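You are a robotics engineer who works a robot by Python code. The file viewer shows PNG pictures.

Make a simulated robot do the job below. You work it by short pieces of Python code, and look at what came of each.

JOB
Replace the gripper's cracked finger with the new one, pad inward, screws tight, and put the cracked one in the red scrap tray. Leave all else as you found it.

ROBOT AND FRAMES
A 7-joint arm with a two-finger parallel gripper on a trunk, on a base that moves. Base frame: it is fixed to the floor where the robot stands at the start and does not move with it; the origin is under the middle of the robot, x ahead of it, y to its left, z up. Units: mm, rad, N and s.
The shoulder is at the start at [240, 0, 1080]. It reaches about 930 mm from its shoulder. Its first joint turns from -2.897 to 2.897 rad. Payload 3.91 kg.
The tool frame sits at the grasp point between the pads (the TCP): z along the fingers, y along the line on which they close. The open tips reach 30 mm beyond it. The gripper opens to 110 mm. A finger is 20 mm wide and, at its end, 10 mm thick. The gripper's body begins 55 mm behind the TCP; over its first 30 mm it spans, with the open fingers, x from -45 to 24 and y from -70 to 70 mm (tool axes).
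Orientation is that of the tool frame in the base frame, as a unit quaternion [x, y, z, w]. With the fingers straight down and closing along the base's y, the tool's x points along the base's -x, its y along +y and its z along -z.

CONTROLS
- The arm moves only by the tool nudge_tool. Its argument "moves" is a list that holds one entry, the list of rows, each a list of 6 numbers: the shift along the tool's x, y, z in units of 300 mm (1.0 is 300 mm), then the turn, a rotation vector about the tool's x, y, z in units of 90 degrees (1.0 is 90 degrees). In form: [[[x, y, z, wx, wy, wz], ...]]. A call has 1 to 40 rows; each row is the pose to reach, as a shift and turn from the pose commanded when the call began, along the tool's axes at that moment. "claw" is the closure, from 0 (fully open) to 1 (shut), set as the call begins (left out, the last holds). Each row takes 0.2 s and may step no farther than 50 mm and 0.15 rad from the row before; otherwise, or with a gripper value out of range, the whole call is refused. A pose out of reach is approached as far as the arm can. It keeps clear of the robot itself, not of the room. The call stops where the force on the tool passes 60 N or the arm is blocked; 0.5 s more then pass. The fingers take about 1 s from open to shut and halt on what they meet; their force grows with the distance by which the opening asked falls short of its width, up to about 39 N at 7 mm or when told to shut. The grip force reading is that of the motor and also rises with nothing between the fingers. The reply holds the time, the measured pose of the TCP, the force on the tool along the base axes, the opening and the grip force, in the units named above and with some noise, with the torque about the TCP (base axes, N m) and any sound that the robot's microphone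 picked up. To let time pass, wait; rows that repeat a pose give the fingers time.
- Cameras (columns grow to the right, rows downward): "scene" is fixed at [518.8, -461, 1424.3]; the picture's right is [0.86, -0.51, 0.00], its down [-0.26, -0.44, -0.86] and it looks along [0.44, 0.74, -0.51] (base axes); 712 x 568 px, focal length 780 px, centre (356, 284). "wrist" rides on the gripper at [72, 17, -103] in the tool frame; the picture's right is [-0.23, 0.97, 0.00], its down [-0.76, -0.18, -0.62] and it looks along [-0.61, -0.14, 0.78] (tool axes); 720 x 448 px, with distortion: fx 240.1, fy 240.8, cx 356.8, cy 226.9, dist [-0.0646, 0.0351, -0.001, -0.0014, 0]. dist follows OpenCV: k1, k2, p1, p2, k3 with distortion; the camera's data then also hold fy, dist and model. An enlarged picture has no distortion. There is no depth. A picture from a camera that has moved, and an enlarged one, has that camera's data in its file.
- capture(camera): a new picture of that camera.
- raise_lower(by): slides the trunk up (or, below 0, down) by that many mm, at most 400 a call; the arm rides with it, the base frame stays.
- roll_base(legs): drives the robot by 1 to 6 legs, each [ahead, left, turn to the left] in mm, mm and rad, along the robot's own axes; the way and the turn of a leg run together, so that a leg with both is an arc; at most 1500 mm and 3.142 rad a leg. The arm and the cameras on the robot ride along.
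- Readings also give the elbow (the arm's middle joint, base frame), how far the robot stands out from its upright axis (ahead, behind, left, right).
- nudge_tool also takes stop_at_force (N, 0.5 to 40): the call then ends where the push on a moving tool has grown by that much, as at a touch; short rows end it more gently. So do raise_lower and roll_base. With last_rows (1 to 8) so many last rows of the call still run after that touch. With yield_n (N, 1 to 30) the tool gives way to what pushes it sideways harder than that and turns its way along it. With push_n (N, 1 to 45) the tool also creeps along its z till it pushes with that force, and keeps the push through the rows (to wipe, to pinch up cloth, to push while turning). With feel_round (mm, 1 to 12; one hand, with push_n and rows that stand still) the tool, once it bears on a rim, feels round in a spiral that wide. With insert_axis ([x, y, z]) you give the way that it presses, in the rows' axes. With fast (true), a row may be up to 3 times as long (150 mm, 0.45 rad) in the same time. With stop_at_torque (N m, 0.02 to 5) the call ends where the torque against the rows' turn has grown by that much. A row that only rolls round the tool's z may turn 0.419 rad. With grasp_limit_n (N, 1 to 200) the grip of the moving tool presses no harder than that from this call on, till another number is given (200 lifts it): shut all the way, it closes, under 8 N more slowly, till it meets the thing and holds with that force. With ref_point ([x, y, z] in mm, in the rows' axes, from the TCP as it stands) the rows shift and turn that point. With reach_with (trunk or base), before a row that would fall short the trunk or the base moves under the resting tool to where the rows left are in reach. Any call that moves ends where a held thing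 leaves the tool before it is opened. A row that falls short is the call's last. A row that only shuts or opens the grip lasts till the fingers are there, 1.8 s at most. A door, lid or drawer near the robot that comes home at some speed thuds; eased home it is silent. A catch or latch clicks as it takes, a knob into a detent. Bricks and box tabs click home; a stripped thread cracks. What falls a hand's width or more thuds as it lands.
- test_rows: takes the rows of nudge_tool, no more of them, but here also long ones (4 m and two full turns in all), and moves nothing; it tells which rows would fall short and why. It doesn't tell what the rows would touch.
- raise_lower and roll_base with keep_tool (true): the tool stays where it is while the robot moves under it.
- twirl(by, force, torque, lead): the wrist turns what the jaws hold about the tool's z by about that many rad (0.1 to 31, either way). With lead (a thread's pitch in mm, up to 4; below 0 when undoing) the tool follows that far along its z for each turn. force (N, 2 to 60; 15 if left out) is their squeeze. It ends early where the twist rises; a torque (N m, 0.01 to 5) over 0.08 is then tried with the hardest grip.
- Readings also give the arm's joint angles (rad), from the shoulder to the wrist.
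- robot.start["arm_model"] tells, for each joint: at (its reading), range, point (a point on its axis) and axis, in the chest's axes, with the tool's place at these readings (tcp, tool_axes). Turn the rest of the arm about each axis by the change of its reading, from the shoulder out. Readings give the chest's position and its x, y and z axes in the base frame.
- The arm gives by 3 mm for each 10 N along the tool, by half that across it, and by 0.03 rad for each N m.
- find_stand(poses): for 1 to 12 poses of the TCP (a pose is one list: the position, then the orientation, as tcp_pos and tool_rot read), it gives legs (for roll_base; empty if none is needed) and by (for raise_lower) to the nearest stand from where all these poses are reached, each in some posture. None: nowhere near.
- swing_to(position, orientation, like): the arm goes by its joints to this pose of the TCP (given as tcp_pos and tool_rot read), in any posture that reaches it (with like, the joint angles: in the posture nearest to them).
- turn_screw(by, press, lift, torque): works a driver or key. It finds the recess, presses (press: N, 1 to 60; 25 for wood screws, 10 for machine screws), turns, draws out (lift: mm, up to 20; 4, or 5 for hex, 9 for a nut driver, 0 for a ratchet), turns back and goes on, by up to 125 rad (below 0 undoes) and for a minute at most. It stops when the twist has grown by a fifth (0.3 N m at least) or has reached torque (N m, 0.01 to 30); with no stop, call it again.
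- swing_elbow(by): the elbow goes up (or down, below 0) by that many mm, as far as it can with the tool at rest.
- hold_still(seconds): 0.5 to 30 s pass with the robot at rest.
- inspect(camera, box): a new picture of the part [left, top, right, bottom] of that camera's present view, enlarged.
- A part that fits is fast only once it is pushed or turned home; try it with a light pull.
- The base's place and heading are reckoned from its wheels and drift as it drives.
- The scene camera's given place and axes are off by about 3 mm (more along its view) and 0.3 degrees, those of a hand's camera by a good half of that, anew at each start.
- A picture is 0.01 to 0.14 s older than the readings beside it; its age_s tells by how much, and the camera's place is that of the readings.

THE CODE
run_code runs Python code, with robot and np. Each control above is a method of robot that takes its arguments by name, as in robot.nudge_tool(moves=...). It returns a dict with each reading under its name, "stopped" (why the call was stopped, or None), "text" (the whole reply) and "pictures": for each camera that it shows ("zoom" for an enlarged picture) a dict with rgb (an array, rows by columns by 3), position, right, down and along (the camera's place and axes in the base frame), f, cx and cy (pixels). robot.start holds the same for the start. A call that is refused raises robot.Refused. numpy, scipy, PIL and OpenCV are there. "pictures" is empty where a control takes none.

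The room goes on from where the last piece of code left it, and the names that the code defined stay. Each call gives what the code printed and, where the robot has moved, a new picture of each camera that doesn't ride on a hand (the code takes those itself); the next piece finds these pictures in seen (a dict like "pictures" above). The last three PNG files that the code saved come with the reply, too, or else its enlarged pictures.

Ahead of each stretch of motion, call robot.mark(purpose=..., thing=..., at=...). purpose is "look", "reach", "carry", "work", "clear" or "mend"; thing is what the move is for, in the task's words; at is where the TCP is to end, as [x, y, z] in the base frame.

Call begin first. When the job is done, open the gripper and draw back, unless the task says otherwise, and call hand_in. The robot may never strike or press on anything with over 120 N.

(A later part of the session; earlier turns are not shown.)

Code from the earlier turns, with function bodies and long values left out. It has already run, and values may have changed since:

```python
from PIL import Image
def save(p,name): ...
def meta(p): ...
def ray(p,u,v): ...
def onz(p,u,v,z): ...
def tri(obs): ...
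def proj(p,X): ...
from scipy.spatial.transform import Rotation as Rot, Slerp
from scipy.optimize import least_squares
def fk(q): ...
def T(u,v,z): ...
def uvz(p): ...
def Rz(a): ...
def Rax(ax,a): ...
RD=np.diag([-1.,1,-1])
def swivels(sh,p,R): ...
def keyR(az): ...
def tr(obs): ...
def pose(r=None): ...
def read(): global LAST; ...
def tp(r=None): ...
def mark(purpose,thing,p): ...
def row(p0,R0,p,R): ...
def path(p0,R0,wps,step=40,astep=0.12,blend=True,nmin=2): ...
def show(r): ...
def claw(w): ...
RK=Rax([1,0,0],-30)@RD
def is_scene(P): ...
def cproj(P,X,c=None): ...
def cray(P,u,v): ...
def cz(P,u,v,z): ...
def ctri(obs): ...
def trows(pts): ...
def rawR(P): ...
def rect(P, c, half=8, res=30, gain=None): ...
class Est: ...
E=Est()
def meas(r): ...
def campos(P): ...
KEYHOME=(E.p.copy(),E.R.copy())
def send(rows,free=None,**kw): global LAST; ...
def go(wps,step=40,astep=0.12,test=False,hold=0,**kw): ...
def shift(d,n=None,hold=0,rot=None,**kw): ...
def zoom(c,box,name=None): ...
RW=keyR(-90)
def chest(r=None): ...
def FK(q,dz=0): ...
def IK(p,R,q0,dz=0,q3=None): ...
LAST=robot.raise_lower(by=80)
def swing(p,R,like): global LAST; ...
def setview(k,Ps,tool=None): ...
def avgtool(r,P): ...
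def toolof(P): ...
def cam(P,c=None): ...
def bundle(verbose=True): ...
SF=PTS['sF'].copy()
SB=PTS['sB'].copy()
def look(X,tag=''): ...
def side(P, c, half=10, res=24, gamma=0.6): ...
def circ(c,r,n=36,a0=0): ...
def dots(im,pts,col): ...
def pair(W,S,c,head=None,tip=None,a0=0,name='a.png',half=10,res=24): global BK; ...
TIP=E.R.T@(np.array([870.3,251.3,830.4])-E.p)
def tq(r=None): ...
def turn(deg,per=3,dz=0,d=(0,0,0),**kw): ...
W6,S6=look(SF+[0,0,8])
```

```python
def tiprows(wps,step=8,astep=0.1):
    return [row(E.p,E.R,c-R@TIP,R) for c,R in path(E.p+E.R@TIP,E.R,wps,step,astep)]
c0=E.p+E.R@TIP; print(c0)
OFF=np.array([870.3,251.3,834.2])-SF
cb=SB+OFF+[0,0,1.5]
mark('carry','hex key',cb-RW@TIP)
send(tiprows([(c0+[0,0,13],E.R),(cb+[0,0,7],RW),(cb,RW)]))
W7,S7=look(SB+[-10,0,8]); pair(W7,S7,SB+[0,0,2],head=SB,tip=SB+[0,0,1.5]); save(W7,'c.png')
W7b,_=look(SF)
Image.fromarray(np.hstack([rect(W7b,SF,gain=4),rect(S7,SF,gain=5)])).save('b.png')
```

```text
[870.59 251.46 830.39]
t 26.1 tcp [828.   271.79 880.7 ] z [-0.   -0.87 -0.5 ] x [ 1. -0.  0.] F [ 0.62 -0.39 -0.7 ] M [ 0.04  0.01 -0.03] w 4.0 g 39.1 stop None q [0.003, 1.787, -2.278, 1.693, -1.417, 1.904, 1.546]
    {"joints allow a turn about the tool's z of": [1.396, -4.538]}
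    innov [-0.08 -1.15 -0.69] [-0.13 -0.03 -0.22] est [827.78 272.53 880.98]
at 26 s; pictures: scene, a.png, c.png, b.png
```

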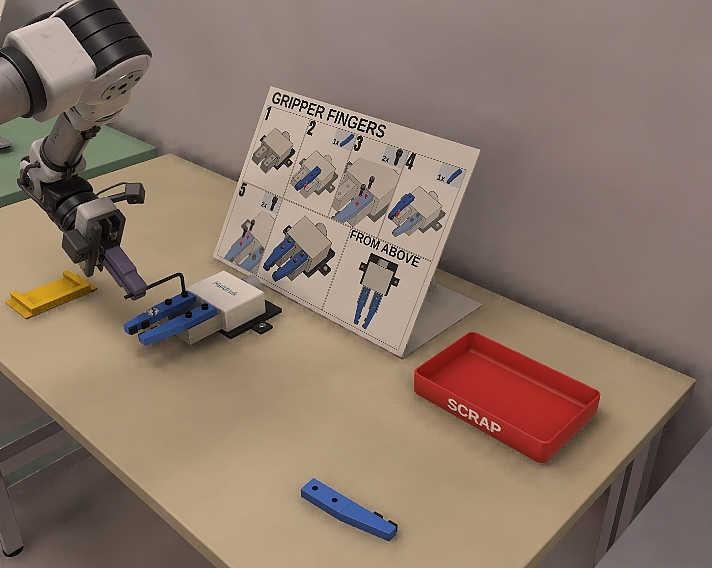

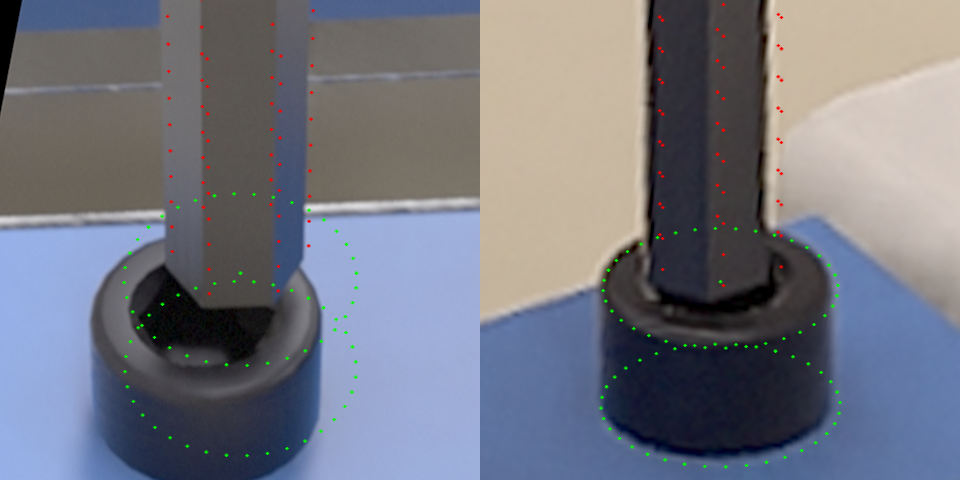

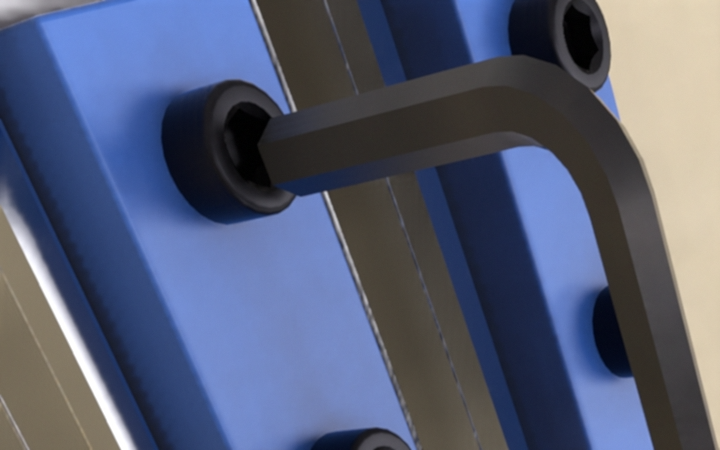

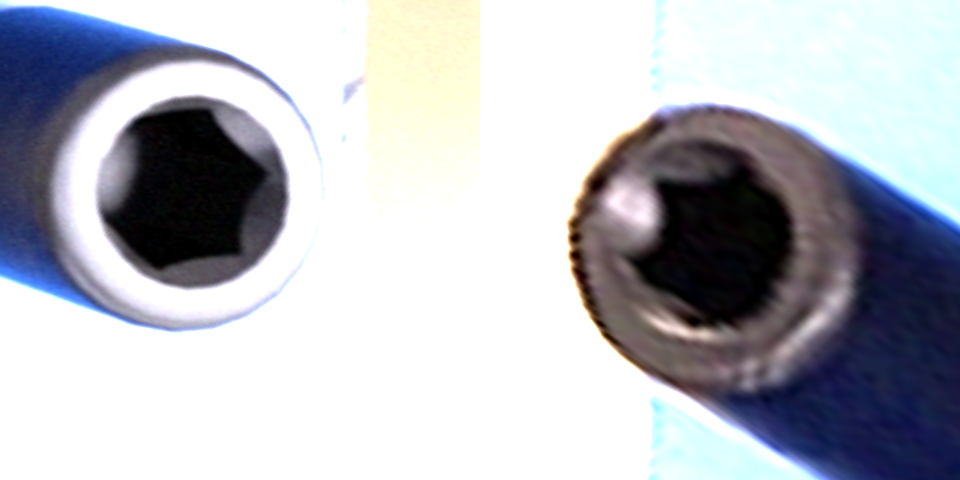

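```python
mark('work','rear screw of the cracked finger',E.p+[1.1,1.3,-5.2])
shift([1.1,1.3,-0.6],n=1)
W7,S7=look(SB+[0,0,8]); pair(W7,S7,SB+[0,0,2],head=SB,tip=SB+[0,0,0.8])
```

```text
t 26.6 tcp [828.99 274.1  881.4 ] z [-0.   -0.87 -0.5 ] x [ 1. -0.  0.] F [-0.18 -0.26 -0.2 ] M [0.03 0.01 0.04] w 4.0 g 39.6 stop None q [0.0, 1.785, -2.276, 1.686, -1.417, 1.906, 1.543]
    {"joints allow a turn about the tool's z of": [1.396, -4.538]}
    innov [-0.24  0.41  0.57] [-0.09  0.02 -0.19] est [828.85 273.88 880.45]
at 27 s; pictures: scene, a.png
```

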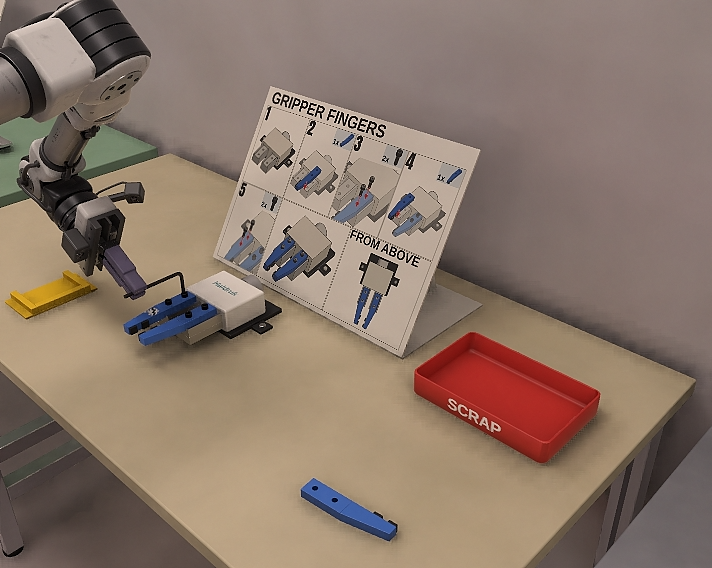

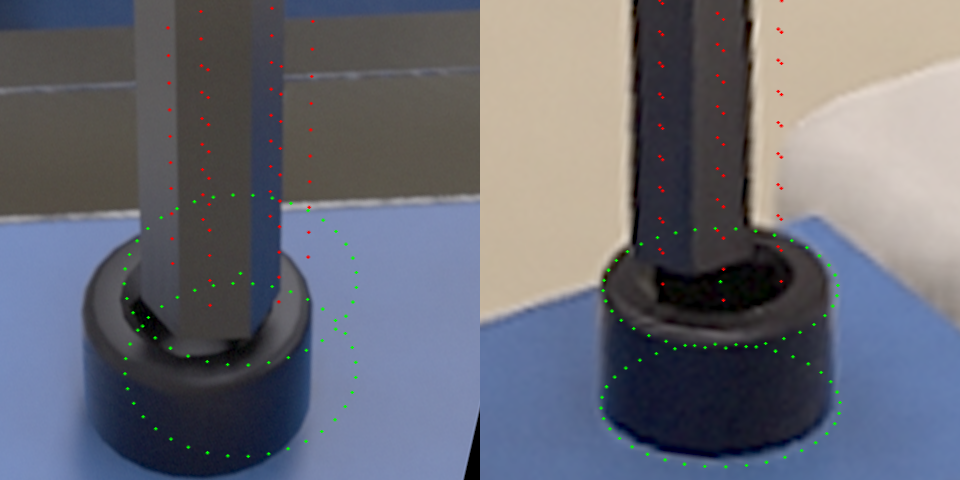

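```python
shift([0.35,-0.8,-0.5],n=1,hold=2)
W7,S7=look(SB+[0,0,8]); pair(W7,S7,SB+[0,0,2],head=SB,tip=SB+[0,0,0.8])
```

```text
t 27.3 tcp [828.97 272.96 879.  ] z [-0.   -0.87 -0.5 ] x [ 1. -0.  0.] F [-0.59 -0.24 -0.8 ] M [0.03 0.   0.01] w 4.0 g 38.7 stop None q [0.0, 1.784, -2.278, 1.684, -1.419, 1.904, 1.543]
    {'mean force': [0.38, 0.12, -0.43], "joints allow a turn about the tool's z of": [1.396, -4.538]}
    innov [-0.32 -0.33 -1.14] [-0.09  0.01 -0.17] est [829.16 273.04 879.81]
at 27 s; pictures: scene, a.png
```

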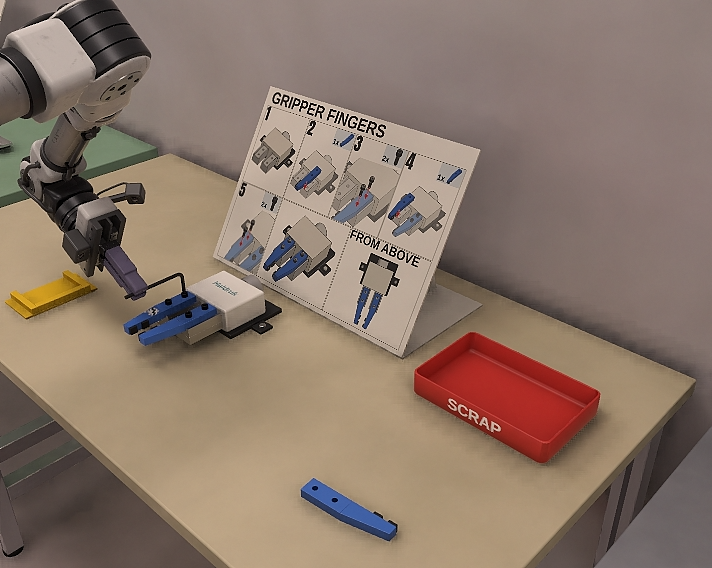

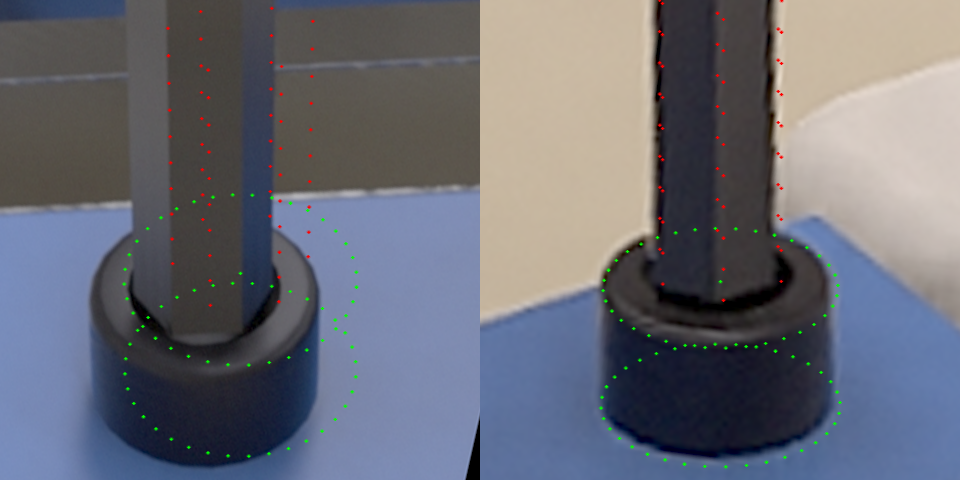

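```python
send([row(E.p,E.R,E.p+[0,0,-z],E.R) for z in (0.8,1.7,2.6,3.4,4.0,4.4)],stop_at_force=4)
for a in (2.5,2,2):
    r=turn(a,per=1.3)
    if abs(tq(r)[2])>0.6: break
W7,S7=look(SB+[0,0,8]); pair(W7,S7,SB+[0,0,2])
```

```text
t 28.7 tcp [827.76 272.38 876.2 ] z [-0.   -0.87 -0.5 ] x [ 1. -0. -0.] F [ 0.84 -0.35 -0.2 ] M [ 0.01 -0.05  0.02] w 4.0 g 39.0 stop None q [-0.002, 1.777, -2.283, 1.682, -1.424, 1.901, 1.545]
    {"joints allow a turn about the tool's z of": [1.396, -4.538]}
    innov [-1.1  -0.72  0.25] [-0.07 -0.04 -0.08] est [829.03 272.95 875.44]
t 29.4 tcp [829.13 268.86 876.5 ] z [ 0.03 -0.86 -0.5 ] x [ 1.    0.04 -0.  ] F [-1.87  1.79  0.5 ] M [0.06 0.04 0.06] w 4.0 g 39.3 stop None q [0.005, 1.787, -2.288, 1.716, -1.452, 1.887, 1.532]
    {"joints allow a turn about the tool's z of": [1.396, -4.538]}
    innov [ 0.29 -1.16  1.02] [ 0.12  0.11 -0.06] est [828.18 269.72 875.57]
    torque at tip [-0.    0.01 -0.03] az -87.59360980884541
t 30.0 tcp [826.65 267.49 875.7 ] z [ 0.06 -0.86 -0.5 ] x [1.   0.07 0.  ] F [-3.37  1.29  1.8 ] M [-0.02 -0.05 -0.04] w 4.0 g 39.0 stop None q [0.007, 1.794, -2.292, 1.74, -1.473, 1.878, 1.525]
    {"joints allow a turn about the tool's z of": [1.396, -4.538]}
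    innov [-0.7  -0.48 -0.49] [ 0.17  0.02 -0.16] est [827.49 267.16 875.51]
    torque at tip [-0.05 -0.05 -0.08] az -85.61413660828377
t 30.7 tcp [825.76 264.42 876.5 ] z [ 0.1  -0.86 -0.5 ] x [ 0.99  0.11 -0.  ] F [-2.36 -0.25  0.3 ] M [-0.04  0.1  -0.07] w 4.0 g 39.3 stop None q [0.009, 1.803, -2.299, 1.768, -1.499, 1.869, 1.518]
    {"joints allow a turn about the tool's z of": [1.396, -4.363]}
    innov [-0.66 -0.28 -0.04] [-0.03 -0.    0.03] est [826.89 264.61 875.5 ]
    torque at tip [-0.03  0.03 -0.02] az -83.61017679327374
at 31 s; pictures: scene, a.png
```

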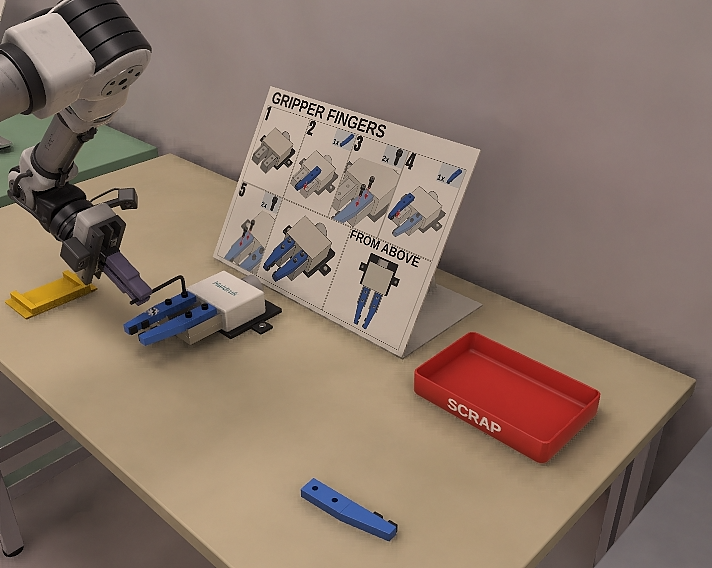

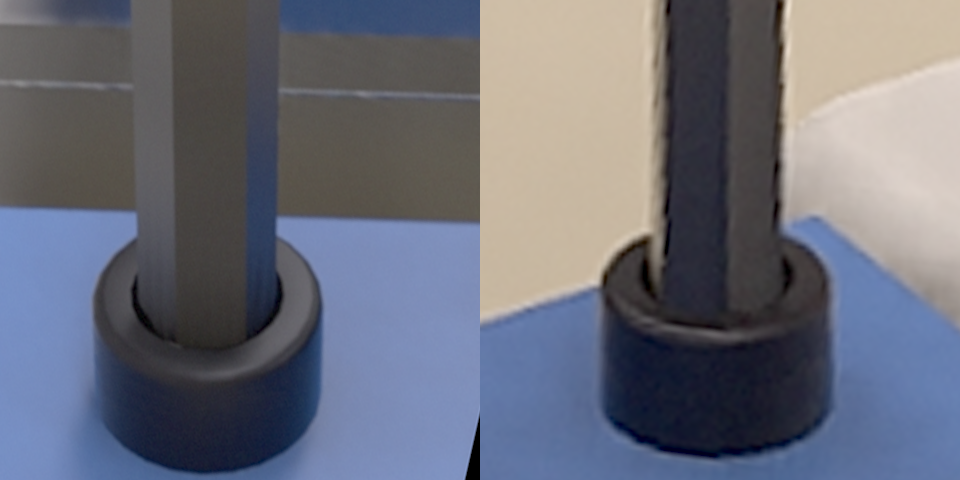

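```python
r=turn(38,per=5,stop_at_torque=0.25); print(r['text'])
```

```text
t 32.9 tcp [832.22 217.14 875.6 ] z [ 0.61 -0.62 -0.5 ] x [ 0.72  0.7  -0.  ] F [-1.88 -2.89  2.6 ] M [-0.04 -0.11 -0.14] w 4.0 g 39.0 stop None q [0.15, 1.902, -2.395, 2.204, -2.094, 1.738, 1.347]
    {"joints allow a turn about the tool's z of": [1.745, -4.363]}
    innov [-1.59  0.56 -0.38] [-0.27 -0.24 -0.09] est [833.64 217.27 875.46]
    torque at tip [-0.01 -0.01 -0.01] az -45.62235143917329
t: 32.9
tcp_pos: [738.6, 440.7, 875.6]
tool_rot: [0.747, 0.436, 0.253, 0.434]
force: [-1.0, -3.3, 2.6]
moment: [-0.01, -0.12, -0.14]
gripper_width: 4.0
grip_force: 39.0
joint angles: [0.15, 1.902, -2.395, 2.204, -2.094, 1.738, 1.347]
elbow: [710.2, 331.3, 1254.3]
joints allow a turn about the tool's z of: [1.745, -4.363]
trunk travel left (down, up): [-675.0, 7.0]
robot x, y, heading: [133.3, 197.7, 0.28]
stands out: [675.0, 340.0, 340.0, 340.0]
chest position: [272.2, 236.7, 1160.8]
chest axes: [[0.9617, 0.2739, 0.0004], [-0.2739, 0.9617, 0.0001], [-0.0004, -0.0002, 1.0]]
at 33 s; pictures: scene
```

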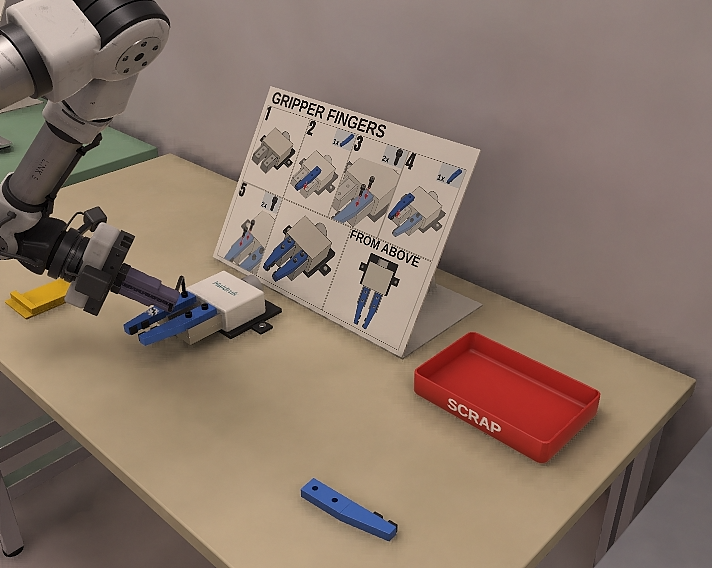

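```python
hp,hR=KEYHOME
Rm=Slerp([0,1],Rot.from_matrix([E.R,RK]))(0.5).as_matrix(); print(Rm,Rot.from_matrix(E.R.T@RK).as_rotvec())
wps=[(E.p+[0,0,45],E.R),(np.array([825,370,935]),Rm),(hp+[0,0,45],RK),(hp+[0,0,8],RK)]
go(wps,test=True,astep=0.14); print(np.array([p+R@TIP for p,R in path(E.p,E.R,wps,40,.14)]))
```

```text
[[-0.32  0.84  0.43]
 [ 0.79  0.49 -0.36]
 [-0.52  0.22 -0.83]] [ 0.72  0.65 -2.41]
23 every row is in reach
[[899.03 251.03 843.29]
 [898.25 254.91 869.44]
 [889.67 272.19 869.34]
 [880.06 290.74 864.56]
 [869.71 308.24 860.52]
 [858.78 324.65 857.33]
 [847.46 339.97 855.09]
 [835.94 354.2  853.84]
 [824.4  367.37 853.65]
 [813.05 379.54 854.55]
 [802.08 390.74 856.48]
 [792.1  400.04 855.55]
 [783.37 407.32 850.96]
 [775.55 413.88 847.14]
 [768.76 419.92 844.25]
 [763.12 425.57 842.23]
 [758.75 430.97 840.98]
 [755.71 436.27 840.37]
 [754.07 441.61 840.29]
 [753.86 447.14 840.6 ]
 [755.07 451.9  838.6 ]
 [755.56 454.42 815.96]
 [755.56 454.42 804.32]]
at 33 s; pictures: scene
```

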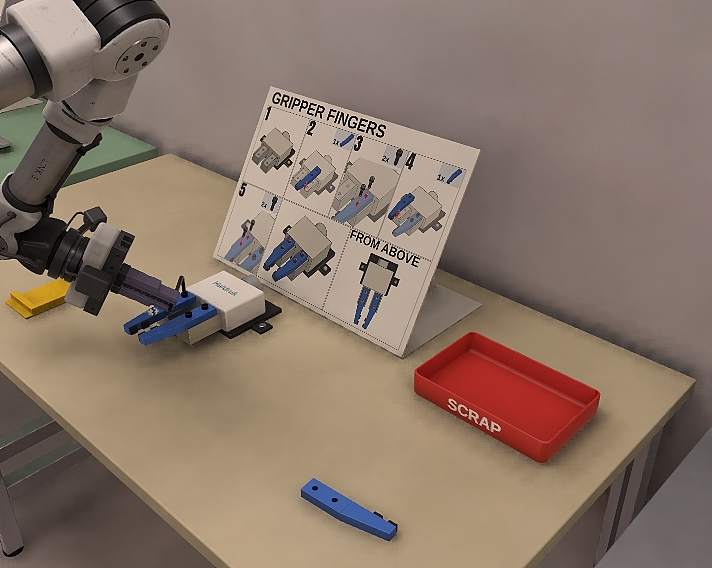

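```python
mark('carry','hex key',hp)
rows=[row(E.p,E.R,E.p+[-0.2,-0.3,z],E.R) for z in (1.5,5)]+[row(E.p,E.R,p,R) for p,R in path(E.p,E.R,wps,40,.14)]
send(rows)
W8a=zoom('wrist',[240,5,390,100],'a.png'); S8=zoom('scene',[0,235,120,331],'b.png')
```

```text
t 38.2 tcp [825.2  498.36 826.8 ] z [ 0.   -0.49 -0.87] x [-1. -0.  0.] F [ 0.19 -0.06 -0.7 ] M [-0.   -0.04 -0.02] w 4.0 g 38.8 stop None q [-0.26, 1.576, -2.012, 1.279, -1.466, 1.669, -1.635]
    {"joints allow a turn about the tool's z of": [4.712, -1.222]}
    innov [-1.26 -0.97  0.52] [0.39 0.   0.26] est [825.76 499.54 825.95]
at 38 s; pictures: scene, a.png, b.png
```

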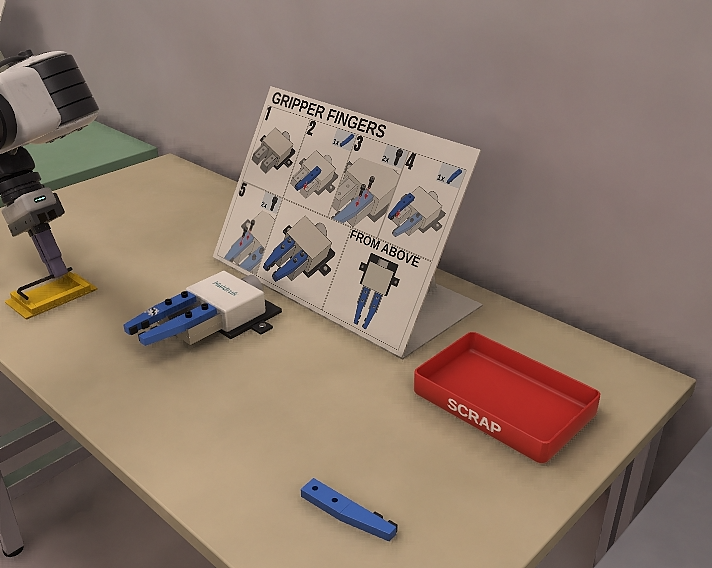

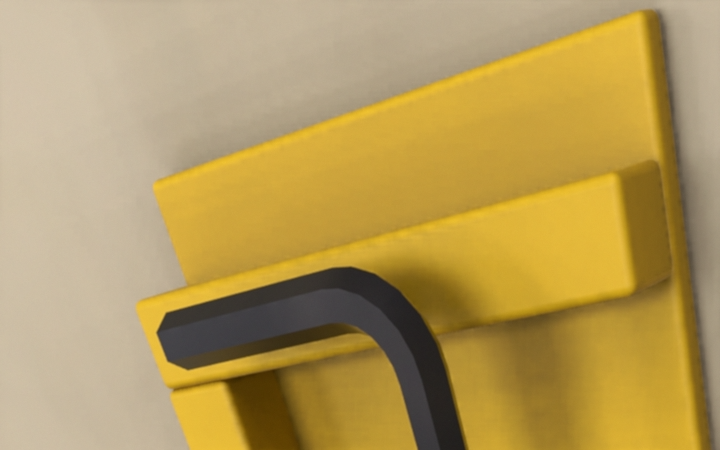

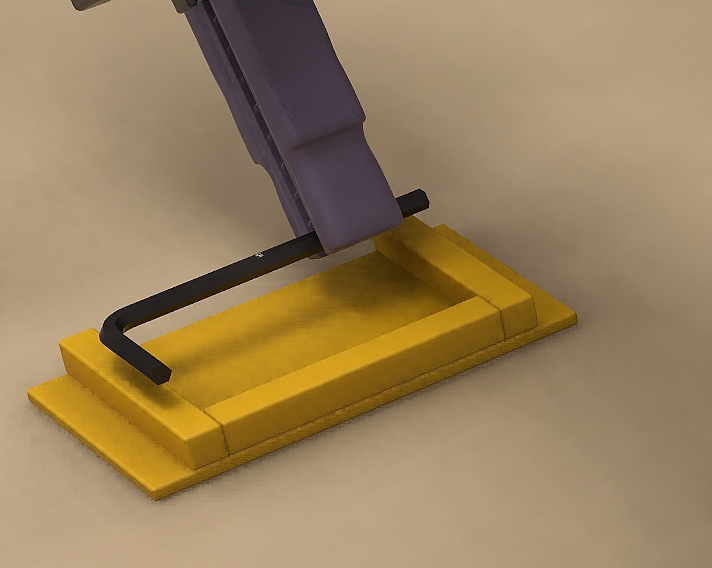

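```python
send([row(E.p,E.R,E.p+[0.3,0.1,-z],E.R) for z in (3,5.5,7,7.7)],stop_at_force=3)
print(E.p-hp)
mark('clear','hex key',E.p-E.R[:,2]*40)
send(trows([(0,0,0)]),claw=claw(13))
KEYHOME2=(E.p.copy(),E.R.copy())
W8=zoom('wrist',[275,120,425,215],'c.png'); W8a=zoom('wrist',[240,5,390,100],'a.png'); S8=zoom('scene',[0,235,120,331],'b.png')
```

```text
t 39.3 tcp [827.15 499.67 818.9 ] z [-0.   -0.5  -0.87] x [-1.   -0.    0.01] F [ 0.2  -0.37  0.1 ] M [0.   0.   0.04] w 4.0 g 38.9 stop None q [-0.272, 1.56, -2.019, 1.251, -1.47, 1.667, -1.649]
    {"joints allow a turn about the tool's z of": [4.712, -1.222]}
    innov [0.74 0.64 0.05] [-0.06  0.32  0.1 ] est [826.15 499.72 818.26]
[0.24 0.06 0.37]
t 40.1 tcp [827.24 499.65 818.8 ] z [-0.   -0.5  -0.87] x [-1.   -0.    0.01] F [0.62 0.34 0.3 ] M [ 0.03  0.   -0.02] w 12.9 g 0.0 stop None q [-0.272, 1.56, -2.019, 1.251, -1.47, 1.665, -1.648]
    {'mean force': [0.19, 0.12, 0.12], "joints allow a turn about the tool's z of": [4.712, -1.222]}
    innov [ 0.71  0.55 -0.1 ] [-0.05  0.27  0.08] est [826.24 499.79 818.25]
at 40 s; pictures: scene, c.png, a.png, b.png
```

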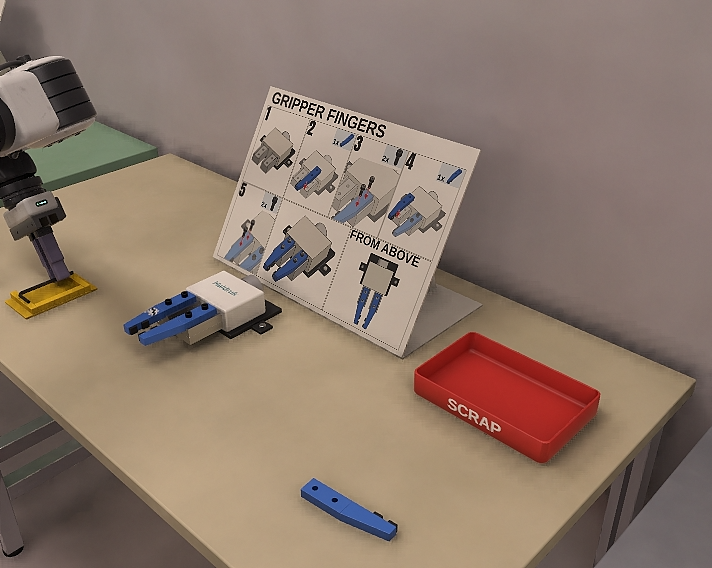

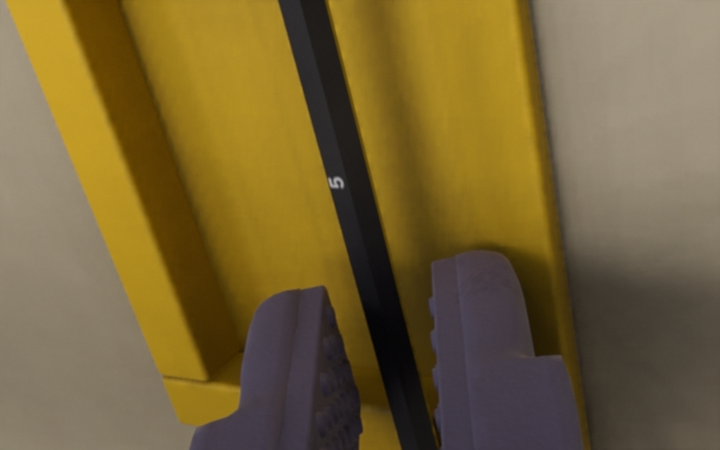

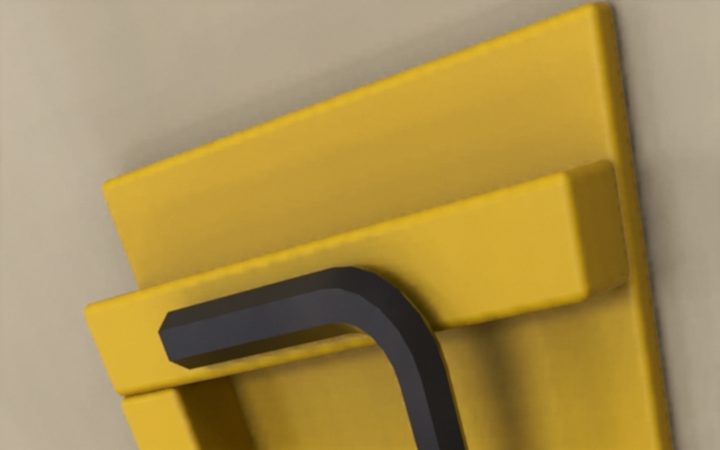

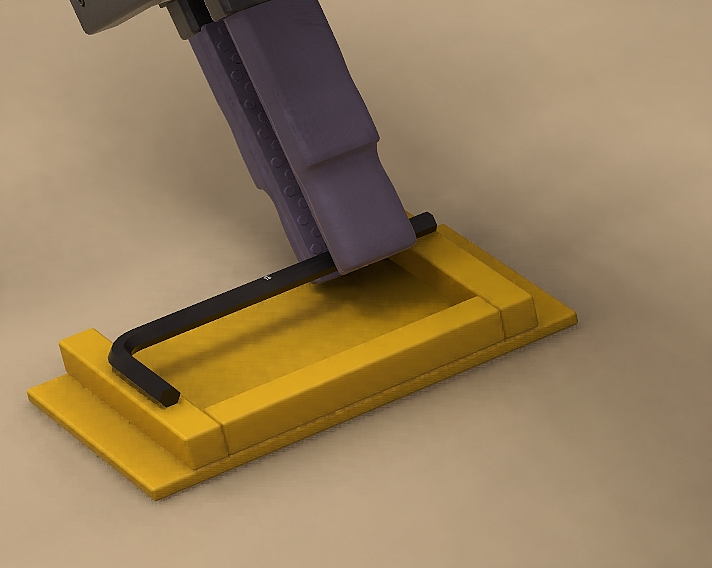

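```python
def RV(az): return Rz(az-180)@RD
R60=RV(60); pS=SF+[0.4,0.6,30+4]
wps=[(E.p-E.R[:,2]*30,E.R),(np.array([845,400,895]),Slerp([0,1],Rot.from_matrix([E.R,R60]))(0.45).as_matrix()),(pS+[0,0,25],R60),(pS,R60)]
go(wps,test=True,astep=0.14)
mark('reach','front screw of the cracked finger',SF+[0,0,25])
go(wps,astep=0.14,claw=claw(16.5),hold=1)
W9,S9=look(SF+[0,0,5]); pair(W9,S9,SF+[0,0,2],head=SF,half=20,res=12); save(S9,'b.png'); save(robot.capture(camera='wrist')['pictures']['wrist'],'c.png')
```

```text
19 every row is in reach
t 44.3 tcp [869.57 251.07 869.5 ] z [ 0. -0. -1.] x [ 0.5   0.87 -0.  ] F [ 1.46 -0.01  0.2 ] M [-0.03  0.02  0.03] w 16.9 g 0.1 stop None q [0.665, 1.791, -1.962, 1.953, -1.501, 1.131, 0.175]
    {"joints allow a turn about the tool's z of": [2.967, -3.142]}
    innov [-1.21  0.17  0.77] [-0.11 -0.06  0.08] est [870.17 251.14 868.3 ]
at 44 s; pictures: scene, a.png, b.png, c.png
```

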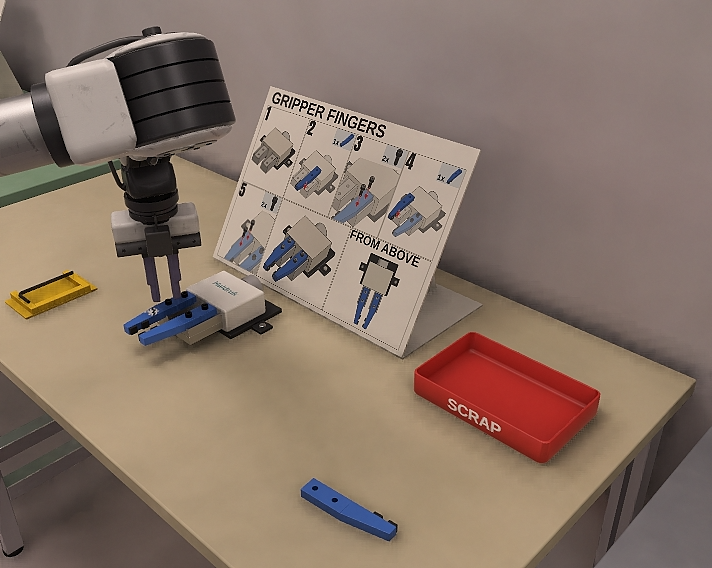

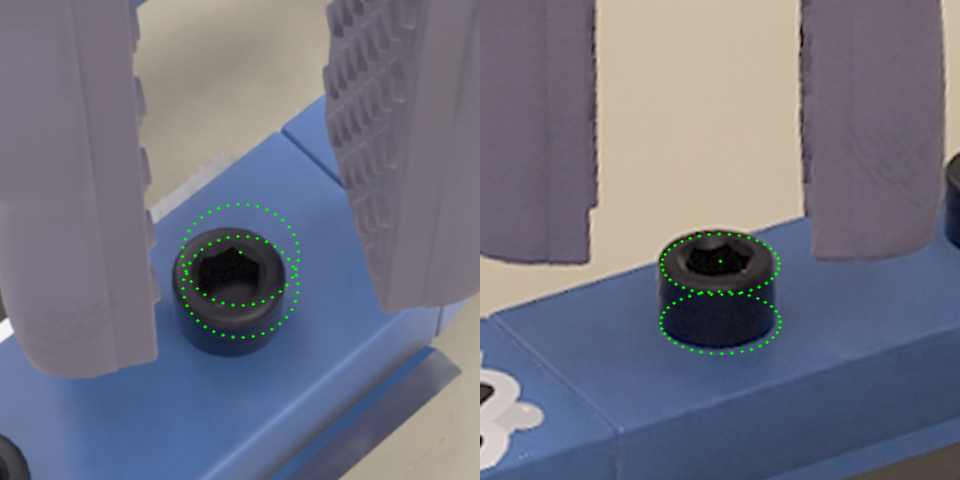

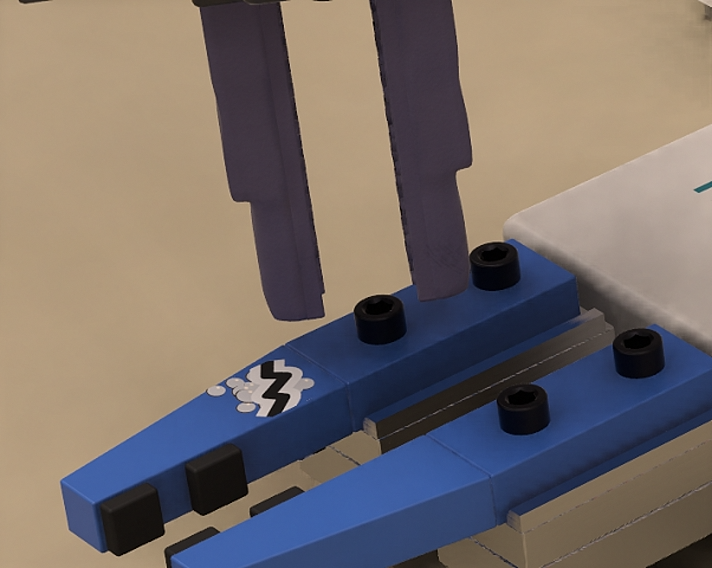

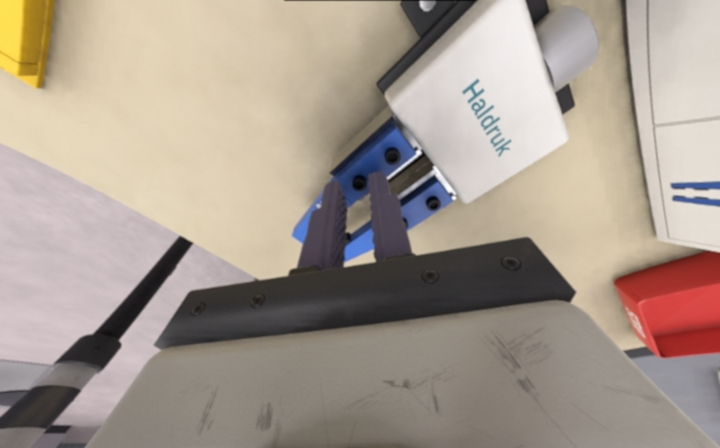

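```python
def tooloff(W,S,X,wpx,spx,tips):
    # returns X in the frame of the real tool, as a vector from the TCP in table axes
    w=BK[0](*wpx)[1:]; s=BK[1](*spx)[1:]; j=np.array(s)-cproj(S,X)[0]; p,R=W['tool']
    def f(d):
        o=[(cproj(W,X-d)[0]-w)/W['f']*150]
        for t,px in tips: o.append((cproj(S,p+d+R@np.array(t))[0]+j-BK[1](*px)[1:])/S['f']*1100)
        return np.concatenate(o)
    s_=least_squares(f,np.zeros(3)); print('tool error',s_.x,'res',s_.fun); return X-(p+s_.x)
d=tooloff(W9,S9,SF,(229,275),(237,258),[((-9.5,-9.2,30),(110,262)),((-9.5,9.2,30),(334,257))]); print(d)
W9h=zoom('wrist',[370,60,560,210],'a.png'); S9h=zoom('scene',[170,255,280,343],'b.png')
```

```text
tool error [-1.66 -0.26  1.72] res [ 0.1  -0.02  0.09 -0.12  0.01  0.11]
[  1.41  -0.36 -35.81]
at 44 s; pictures: a.png, b.png
```

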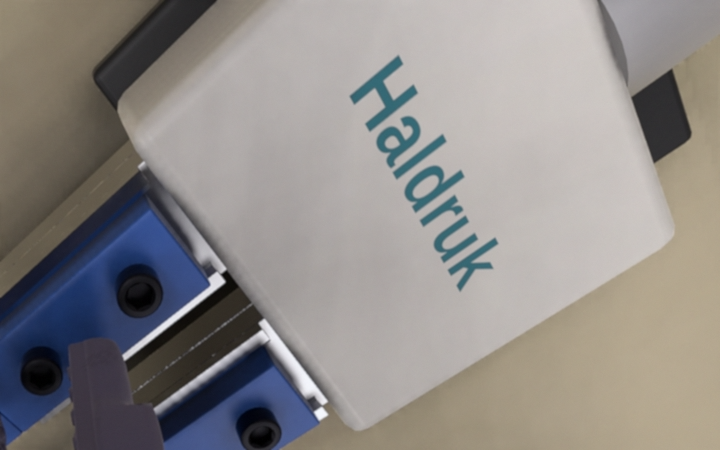

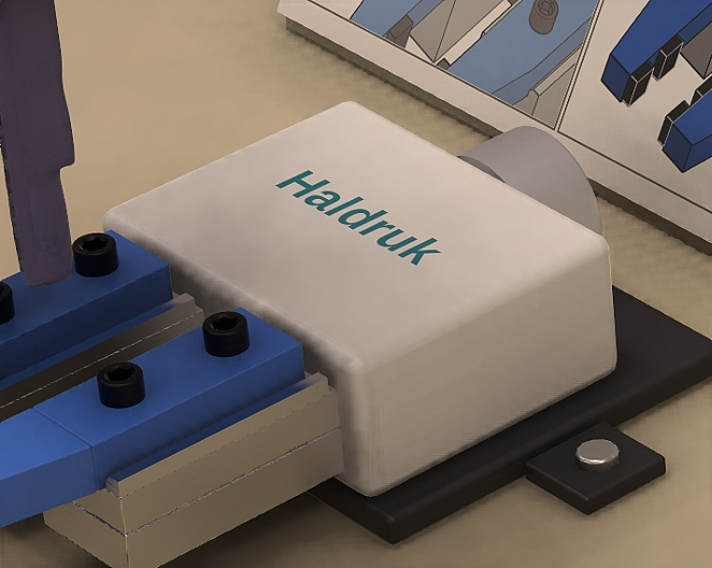

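```python
W9h['tool']=(E.p+np.array([-1.66,-0.26,1.72]),E.R)
for n,a,b in [('H',(351,99),(277,186)),('k',(462,290),(417,265)),('sB',(140,296),(94,243)),('corner in',(211,284),(169,264)),('corner out',(145,192),(110,230)),('oB',(261,433),(226,321))]:
    print(n,ctri([(W9h,*a),(S9h,*b)]))
CR_ref=S9
send([row(E.p,E.R,E.p+x,E.R) for x in ([1.1,-0.3,-2],[1.4,-0.36,-5],[1.4,-0.36,-8.5],[1.4,-0.36,-10.4],[1.4,-0.36,-10.4])],stop_at_force=4)
W9,S9=look(SF+[0,0,5]); pair(W9,S9,SF+[0,0,-2],head=SF,half=20,res=12)
```

```text
H (array([948.74, 250.88, 827.1 ]), array([0.1, 0.1]))
k (array([948.92, 200.35, 826.85]), array([0.05, 0.05]))
sB (array([897.92, 250.53, 834.48]), array([0.01, 0.01]))
corner in (array([909.69, 239.66, 828.23]), array([0.01, 0.01]))
corner out (array([910.83, 263.79, 826.63]), array([0.18, 0.18]))
oB (array([898.21, 203.29, 833.98]), array([0.22, 0.22]))
t 45.6 tcp [872.52 250.1  859.  ] z [ 0. -0. -1.] x [ 0.5   0.87 -0.  ] F [ 0.36 -0.21  0.5 ] M [-0.01 -0.05  0.03] w 16.9 g 0.0 stop None q [0.656, 1.775, -1.979, 1.937, -1.517, 1.121, 0.169]
    {"joints allow a turn about the tool's z of": [2.967, -3.142]}
    innov [ 0.38 -0.09  0.9 ] [-0.12 -0.05  0.27] est [871.62 250.77 858.01]
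at 46 s; pictures: scene, a.png
```

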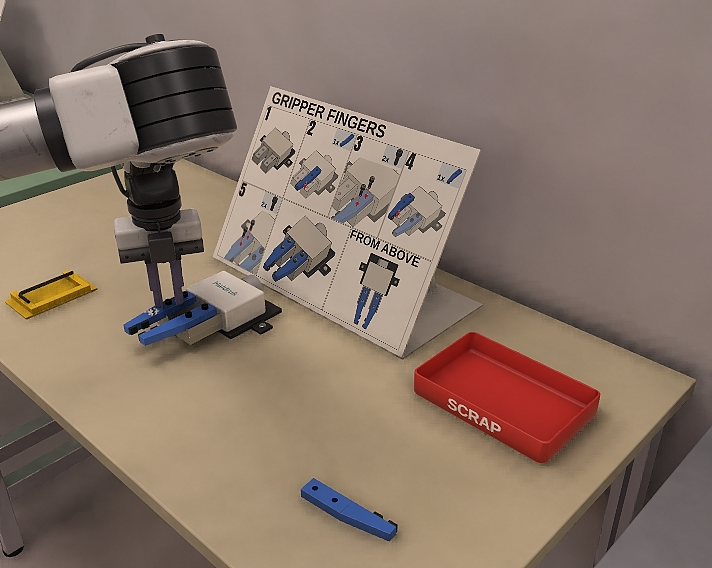

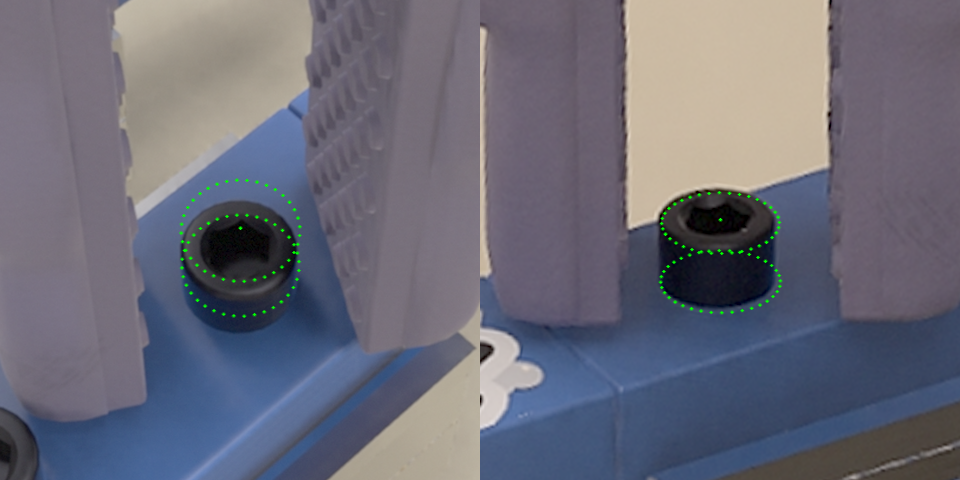

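```python
d=tooloff(W9,S9,SF,(238,249),(237,216),[((-9.5,-9.2,30),(138,323)),((-9.5,9.2,30),(362,319))]); print(d)
import inspect as _i
print(robot.twirl.__doc__)
```

```text
tool error [-0.89 -0.63  1.69] res [ 0.05 -0.01  0.1  -0.07 -0.05  0.07]
[ -0.81   0.38 -25.5 ]
None
at 46 s; pictures: none, as the robot has not moved
```

```python
shift([-0.75,0.35,-0.3],n=1,hold=1)
def twirl(**kw):
    global LAST
    LAST=robot.twirl(**kw); show(LAST); print(LAST['text'].split('\n')[0][:300],'|',[l for l in LAST['text'].split('\n') if l.split(':')[0] not in LAST])
    pm,Rm,_=meas(LAST); print('   moved',pm-E.p,np.degrees(Rot.from_matrix(Rm@E.R.T).as_rotvec()))
    az=np.degrees(np.arctan2(Rm[1,0],Rm[0,0])-np.arctan2(E.R[1,0],E.R[0,0])); E.R=E.R@Rz(-az); E.p=np.r_[E.p[:2],pm[2]]; E.n=2; return LAST
mark('work','front screw of the cracked finger',E.p+[0,0,8])
twirl(by=-6.3,lead=-1.0,force=20)
W9,S9=look(SF+[0,0,5]); pair(W9,S9,SF+[0,0,-2],head=SF,half=20,res=12)
```

```text
t 46.0 tcp [871.25 251.83 859.  ] z [ 0. -0. -1.] x [ 0.5   0.87 -0.  ] F [ 0.11 -0.34  0.6 ] M [ 0.04 -0.01  0.02] w 16.9 g 0.1 stop None q [0.656, 1.775, -1.981, 1.939, -1.518, 1.121, 0.173]
    {"joints allow a turn about the tool's z of": [2.967, -3.142]}
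    innov [0.18 0.56 0.42] [-0.08  0.02  0.17] est [870.89 251.19 857.76]
t 63.9 tcp [870.66 250.85 859.8 ] z [-0.   -0.01 -1.  ] x [ 0.48  0.88 -0.01] F [-0.59 -0.24  0.5 ] M [ 0.02 -0.02 -0.01] w 15.8 g 0.1 stop None q [0.649, 1.789, -1.986, 1.937, -1.501, 1.115, 0.148]
    {'mean force': [-0.24, -0.71, -2.2], 'fingers rolled': -6.301, 'strokes': 4}
t: 63.9 | []
   moved [ 0.5  -0.39  2.04] [-0.42  0.19  1.39]
at 64 s; pictures: scene, a.png
```

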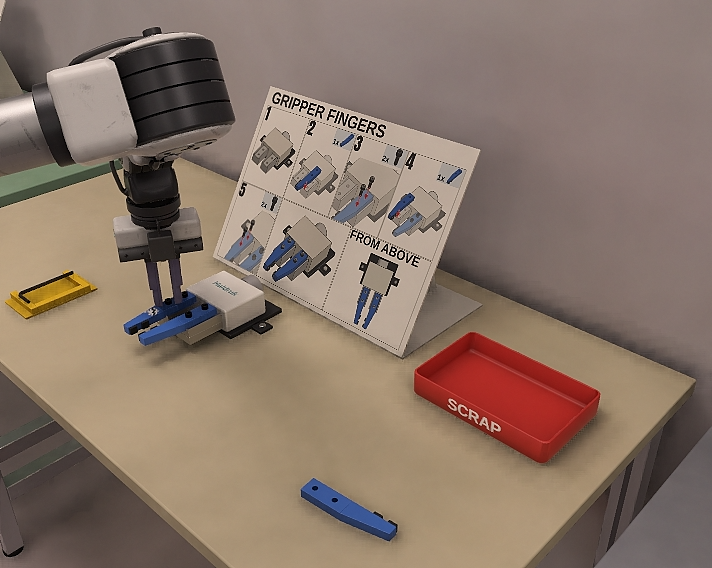

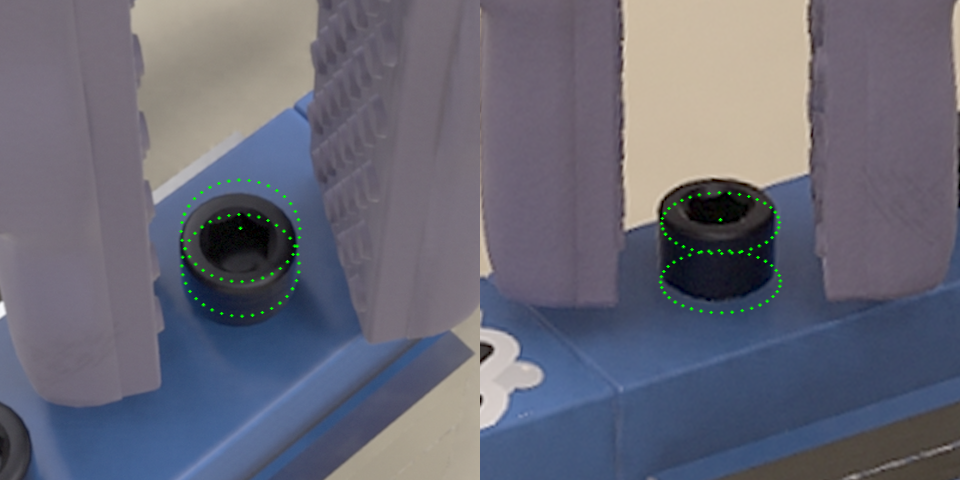

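```python
d=tooloff(W9,S9,SF+[0,0,1],(237,242),(237,207),[((-9.5,-8.7,30),(137,304)),((-9.5,8.7,30),(347,298))]); print(d)
twirl(by=-12.6,lead=-1.0,force=20)
W9,S9=look(SF+[0,0,5]); pair(W9,S9,SF+[0,0,-2],head=SF+[0,0,3],half=20,res=12)
```

```text
tool error [-0.83 -0.45  1.86] res [ 0.08 -0.01  0.03 -0.04  0.04  0.04]
[ -0.14  -0.22 -26.46]
t 94.8 tcp [871.5  251.24 863.9 ] z [-0.01 -0.01 -1.  ] x [ 0.44  0.9  -0.01] F [-0.19  0.06  0.8 ] M [-0.03  0.04 -0.02] w 16.5 g 0.0 stop None q [0.649, 1.794, -1.981, 1.936, -1.491, 1.126, 0.098]
    {'mean force': [-0.38, 0.27, -2.97], 'fingers rolled': -12.601, 'strokes': 6}
t: 94.8 | []
   moved [ 0.55 -0.45  4.33] [-0.58  0.44  2.63]
at 95 s; pictures: scene, a.png
```

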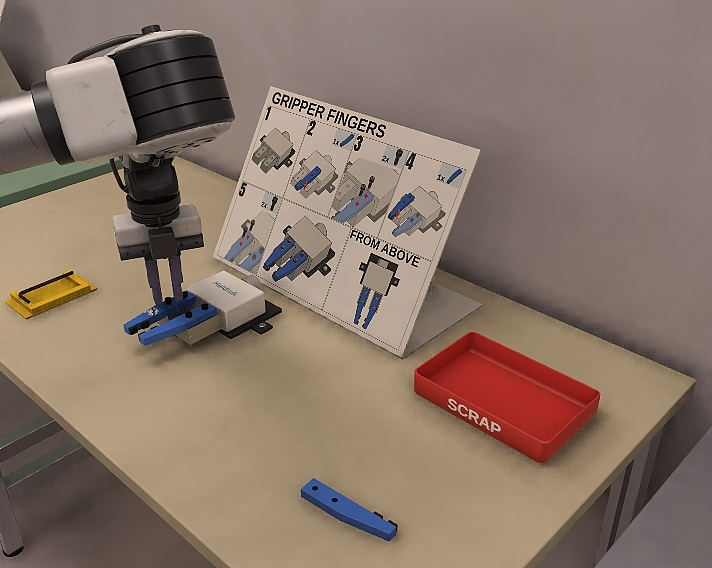

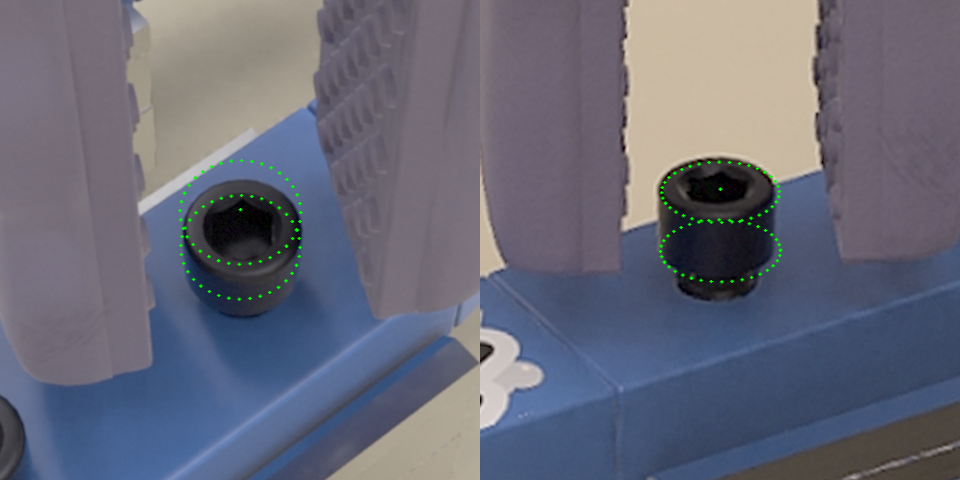

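```python
def sync():
    pm,Rm,_=meas(LAST); E.p=pm;E.R=Rm;E.n=1
sync(); W9['tool']=(E.p,E.R)
d=tooloff(W9,S9,SF+[0,0,3],(241,231),(237,186),[((-9.5,-9,30),(140,272)),((-9.5,9,30),(361,261))]); print(d)
go([(E.p+d+[0,0,23.2],R60)],hold=1)
W9,S9=look(SF+[0,0,5]); pair(W9,S9,SF+[0,0,-2],head=SF+[0,0,3],half=20,res=12)
```

```text
tool error [-1.27 -0.8   1.29] res [ 0.54 -0.07  0.42 -0.08  0.1   0.04]
[ -0.25   0.58 -28.22]
t 95.6 tcp [872.94 250.82 859.  ] z [-0. -0. -1.] x [ 0.5   0.87 -0.  ] F [ 0.   0.  -0.1] M [-0.   -0.01  0.01] w 16.5 g 0.1 stop None q [0.649, 1.787, -1.99, 1.936, -1.506, 1.11, 0.173]
    {"joints allow a turn about the tool's z of": [2.967, -3.142]}
    innov [ 1.71 -0.13 -0.03] [-0.15 -0.02  0.02] est [872.05 251.25 859.09]
at 96 s; pictures: scene, a.png
```

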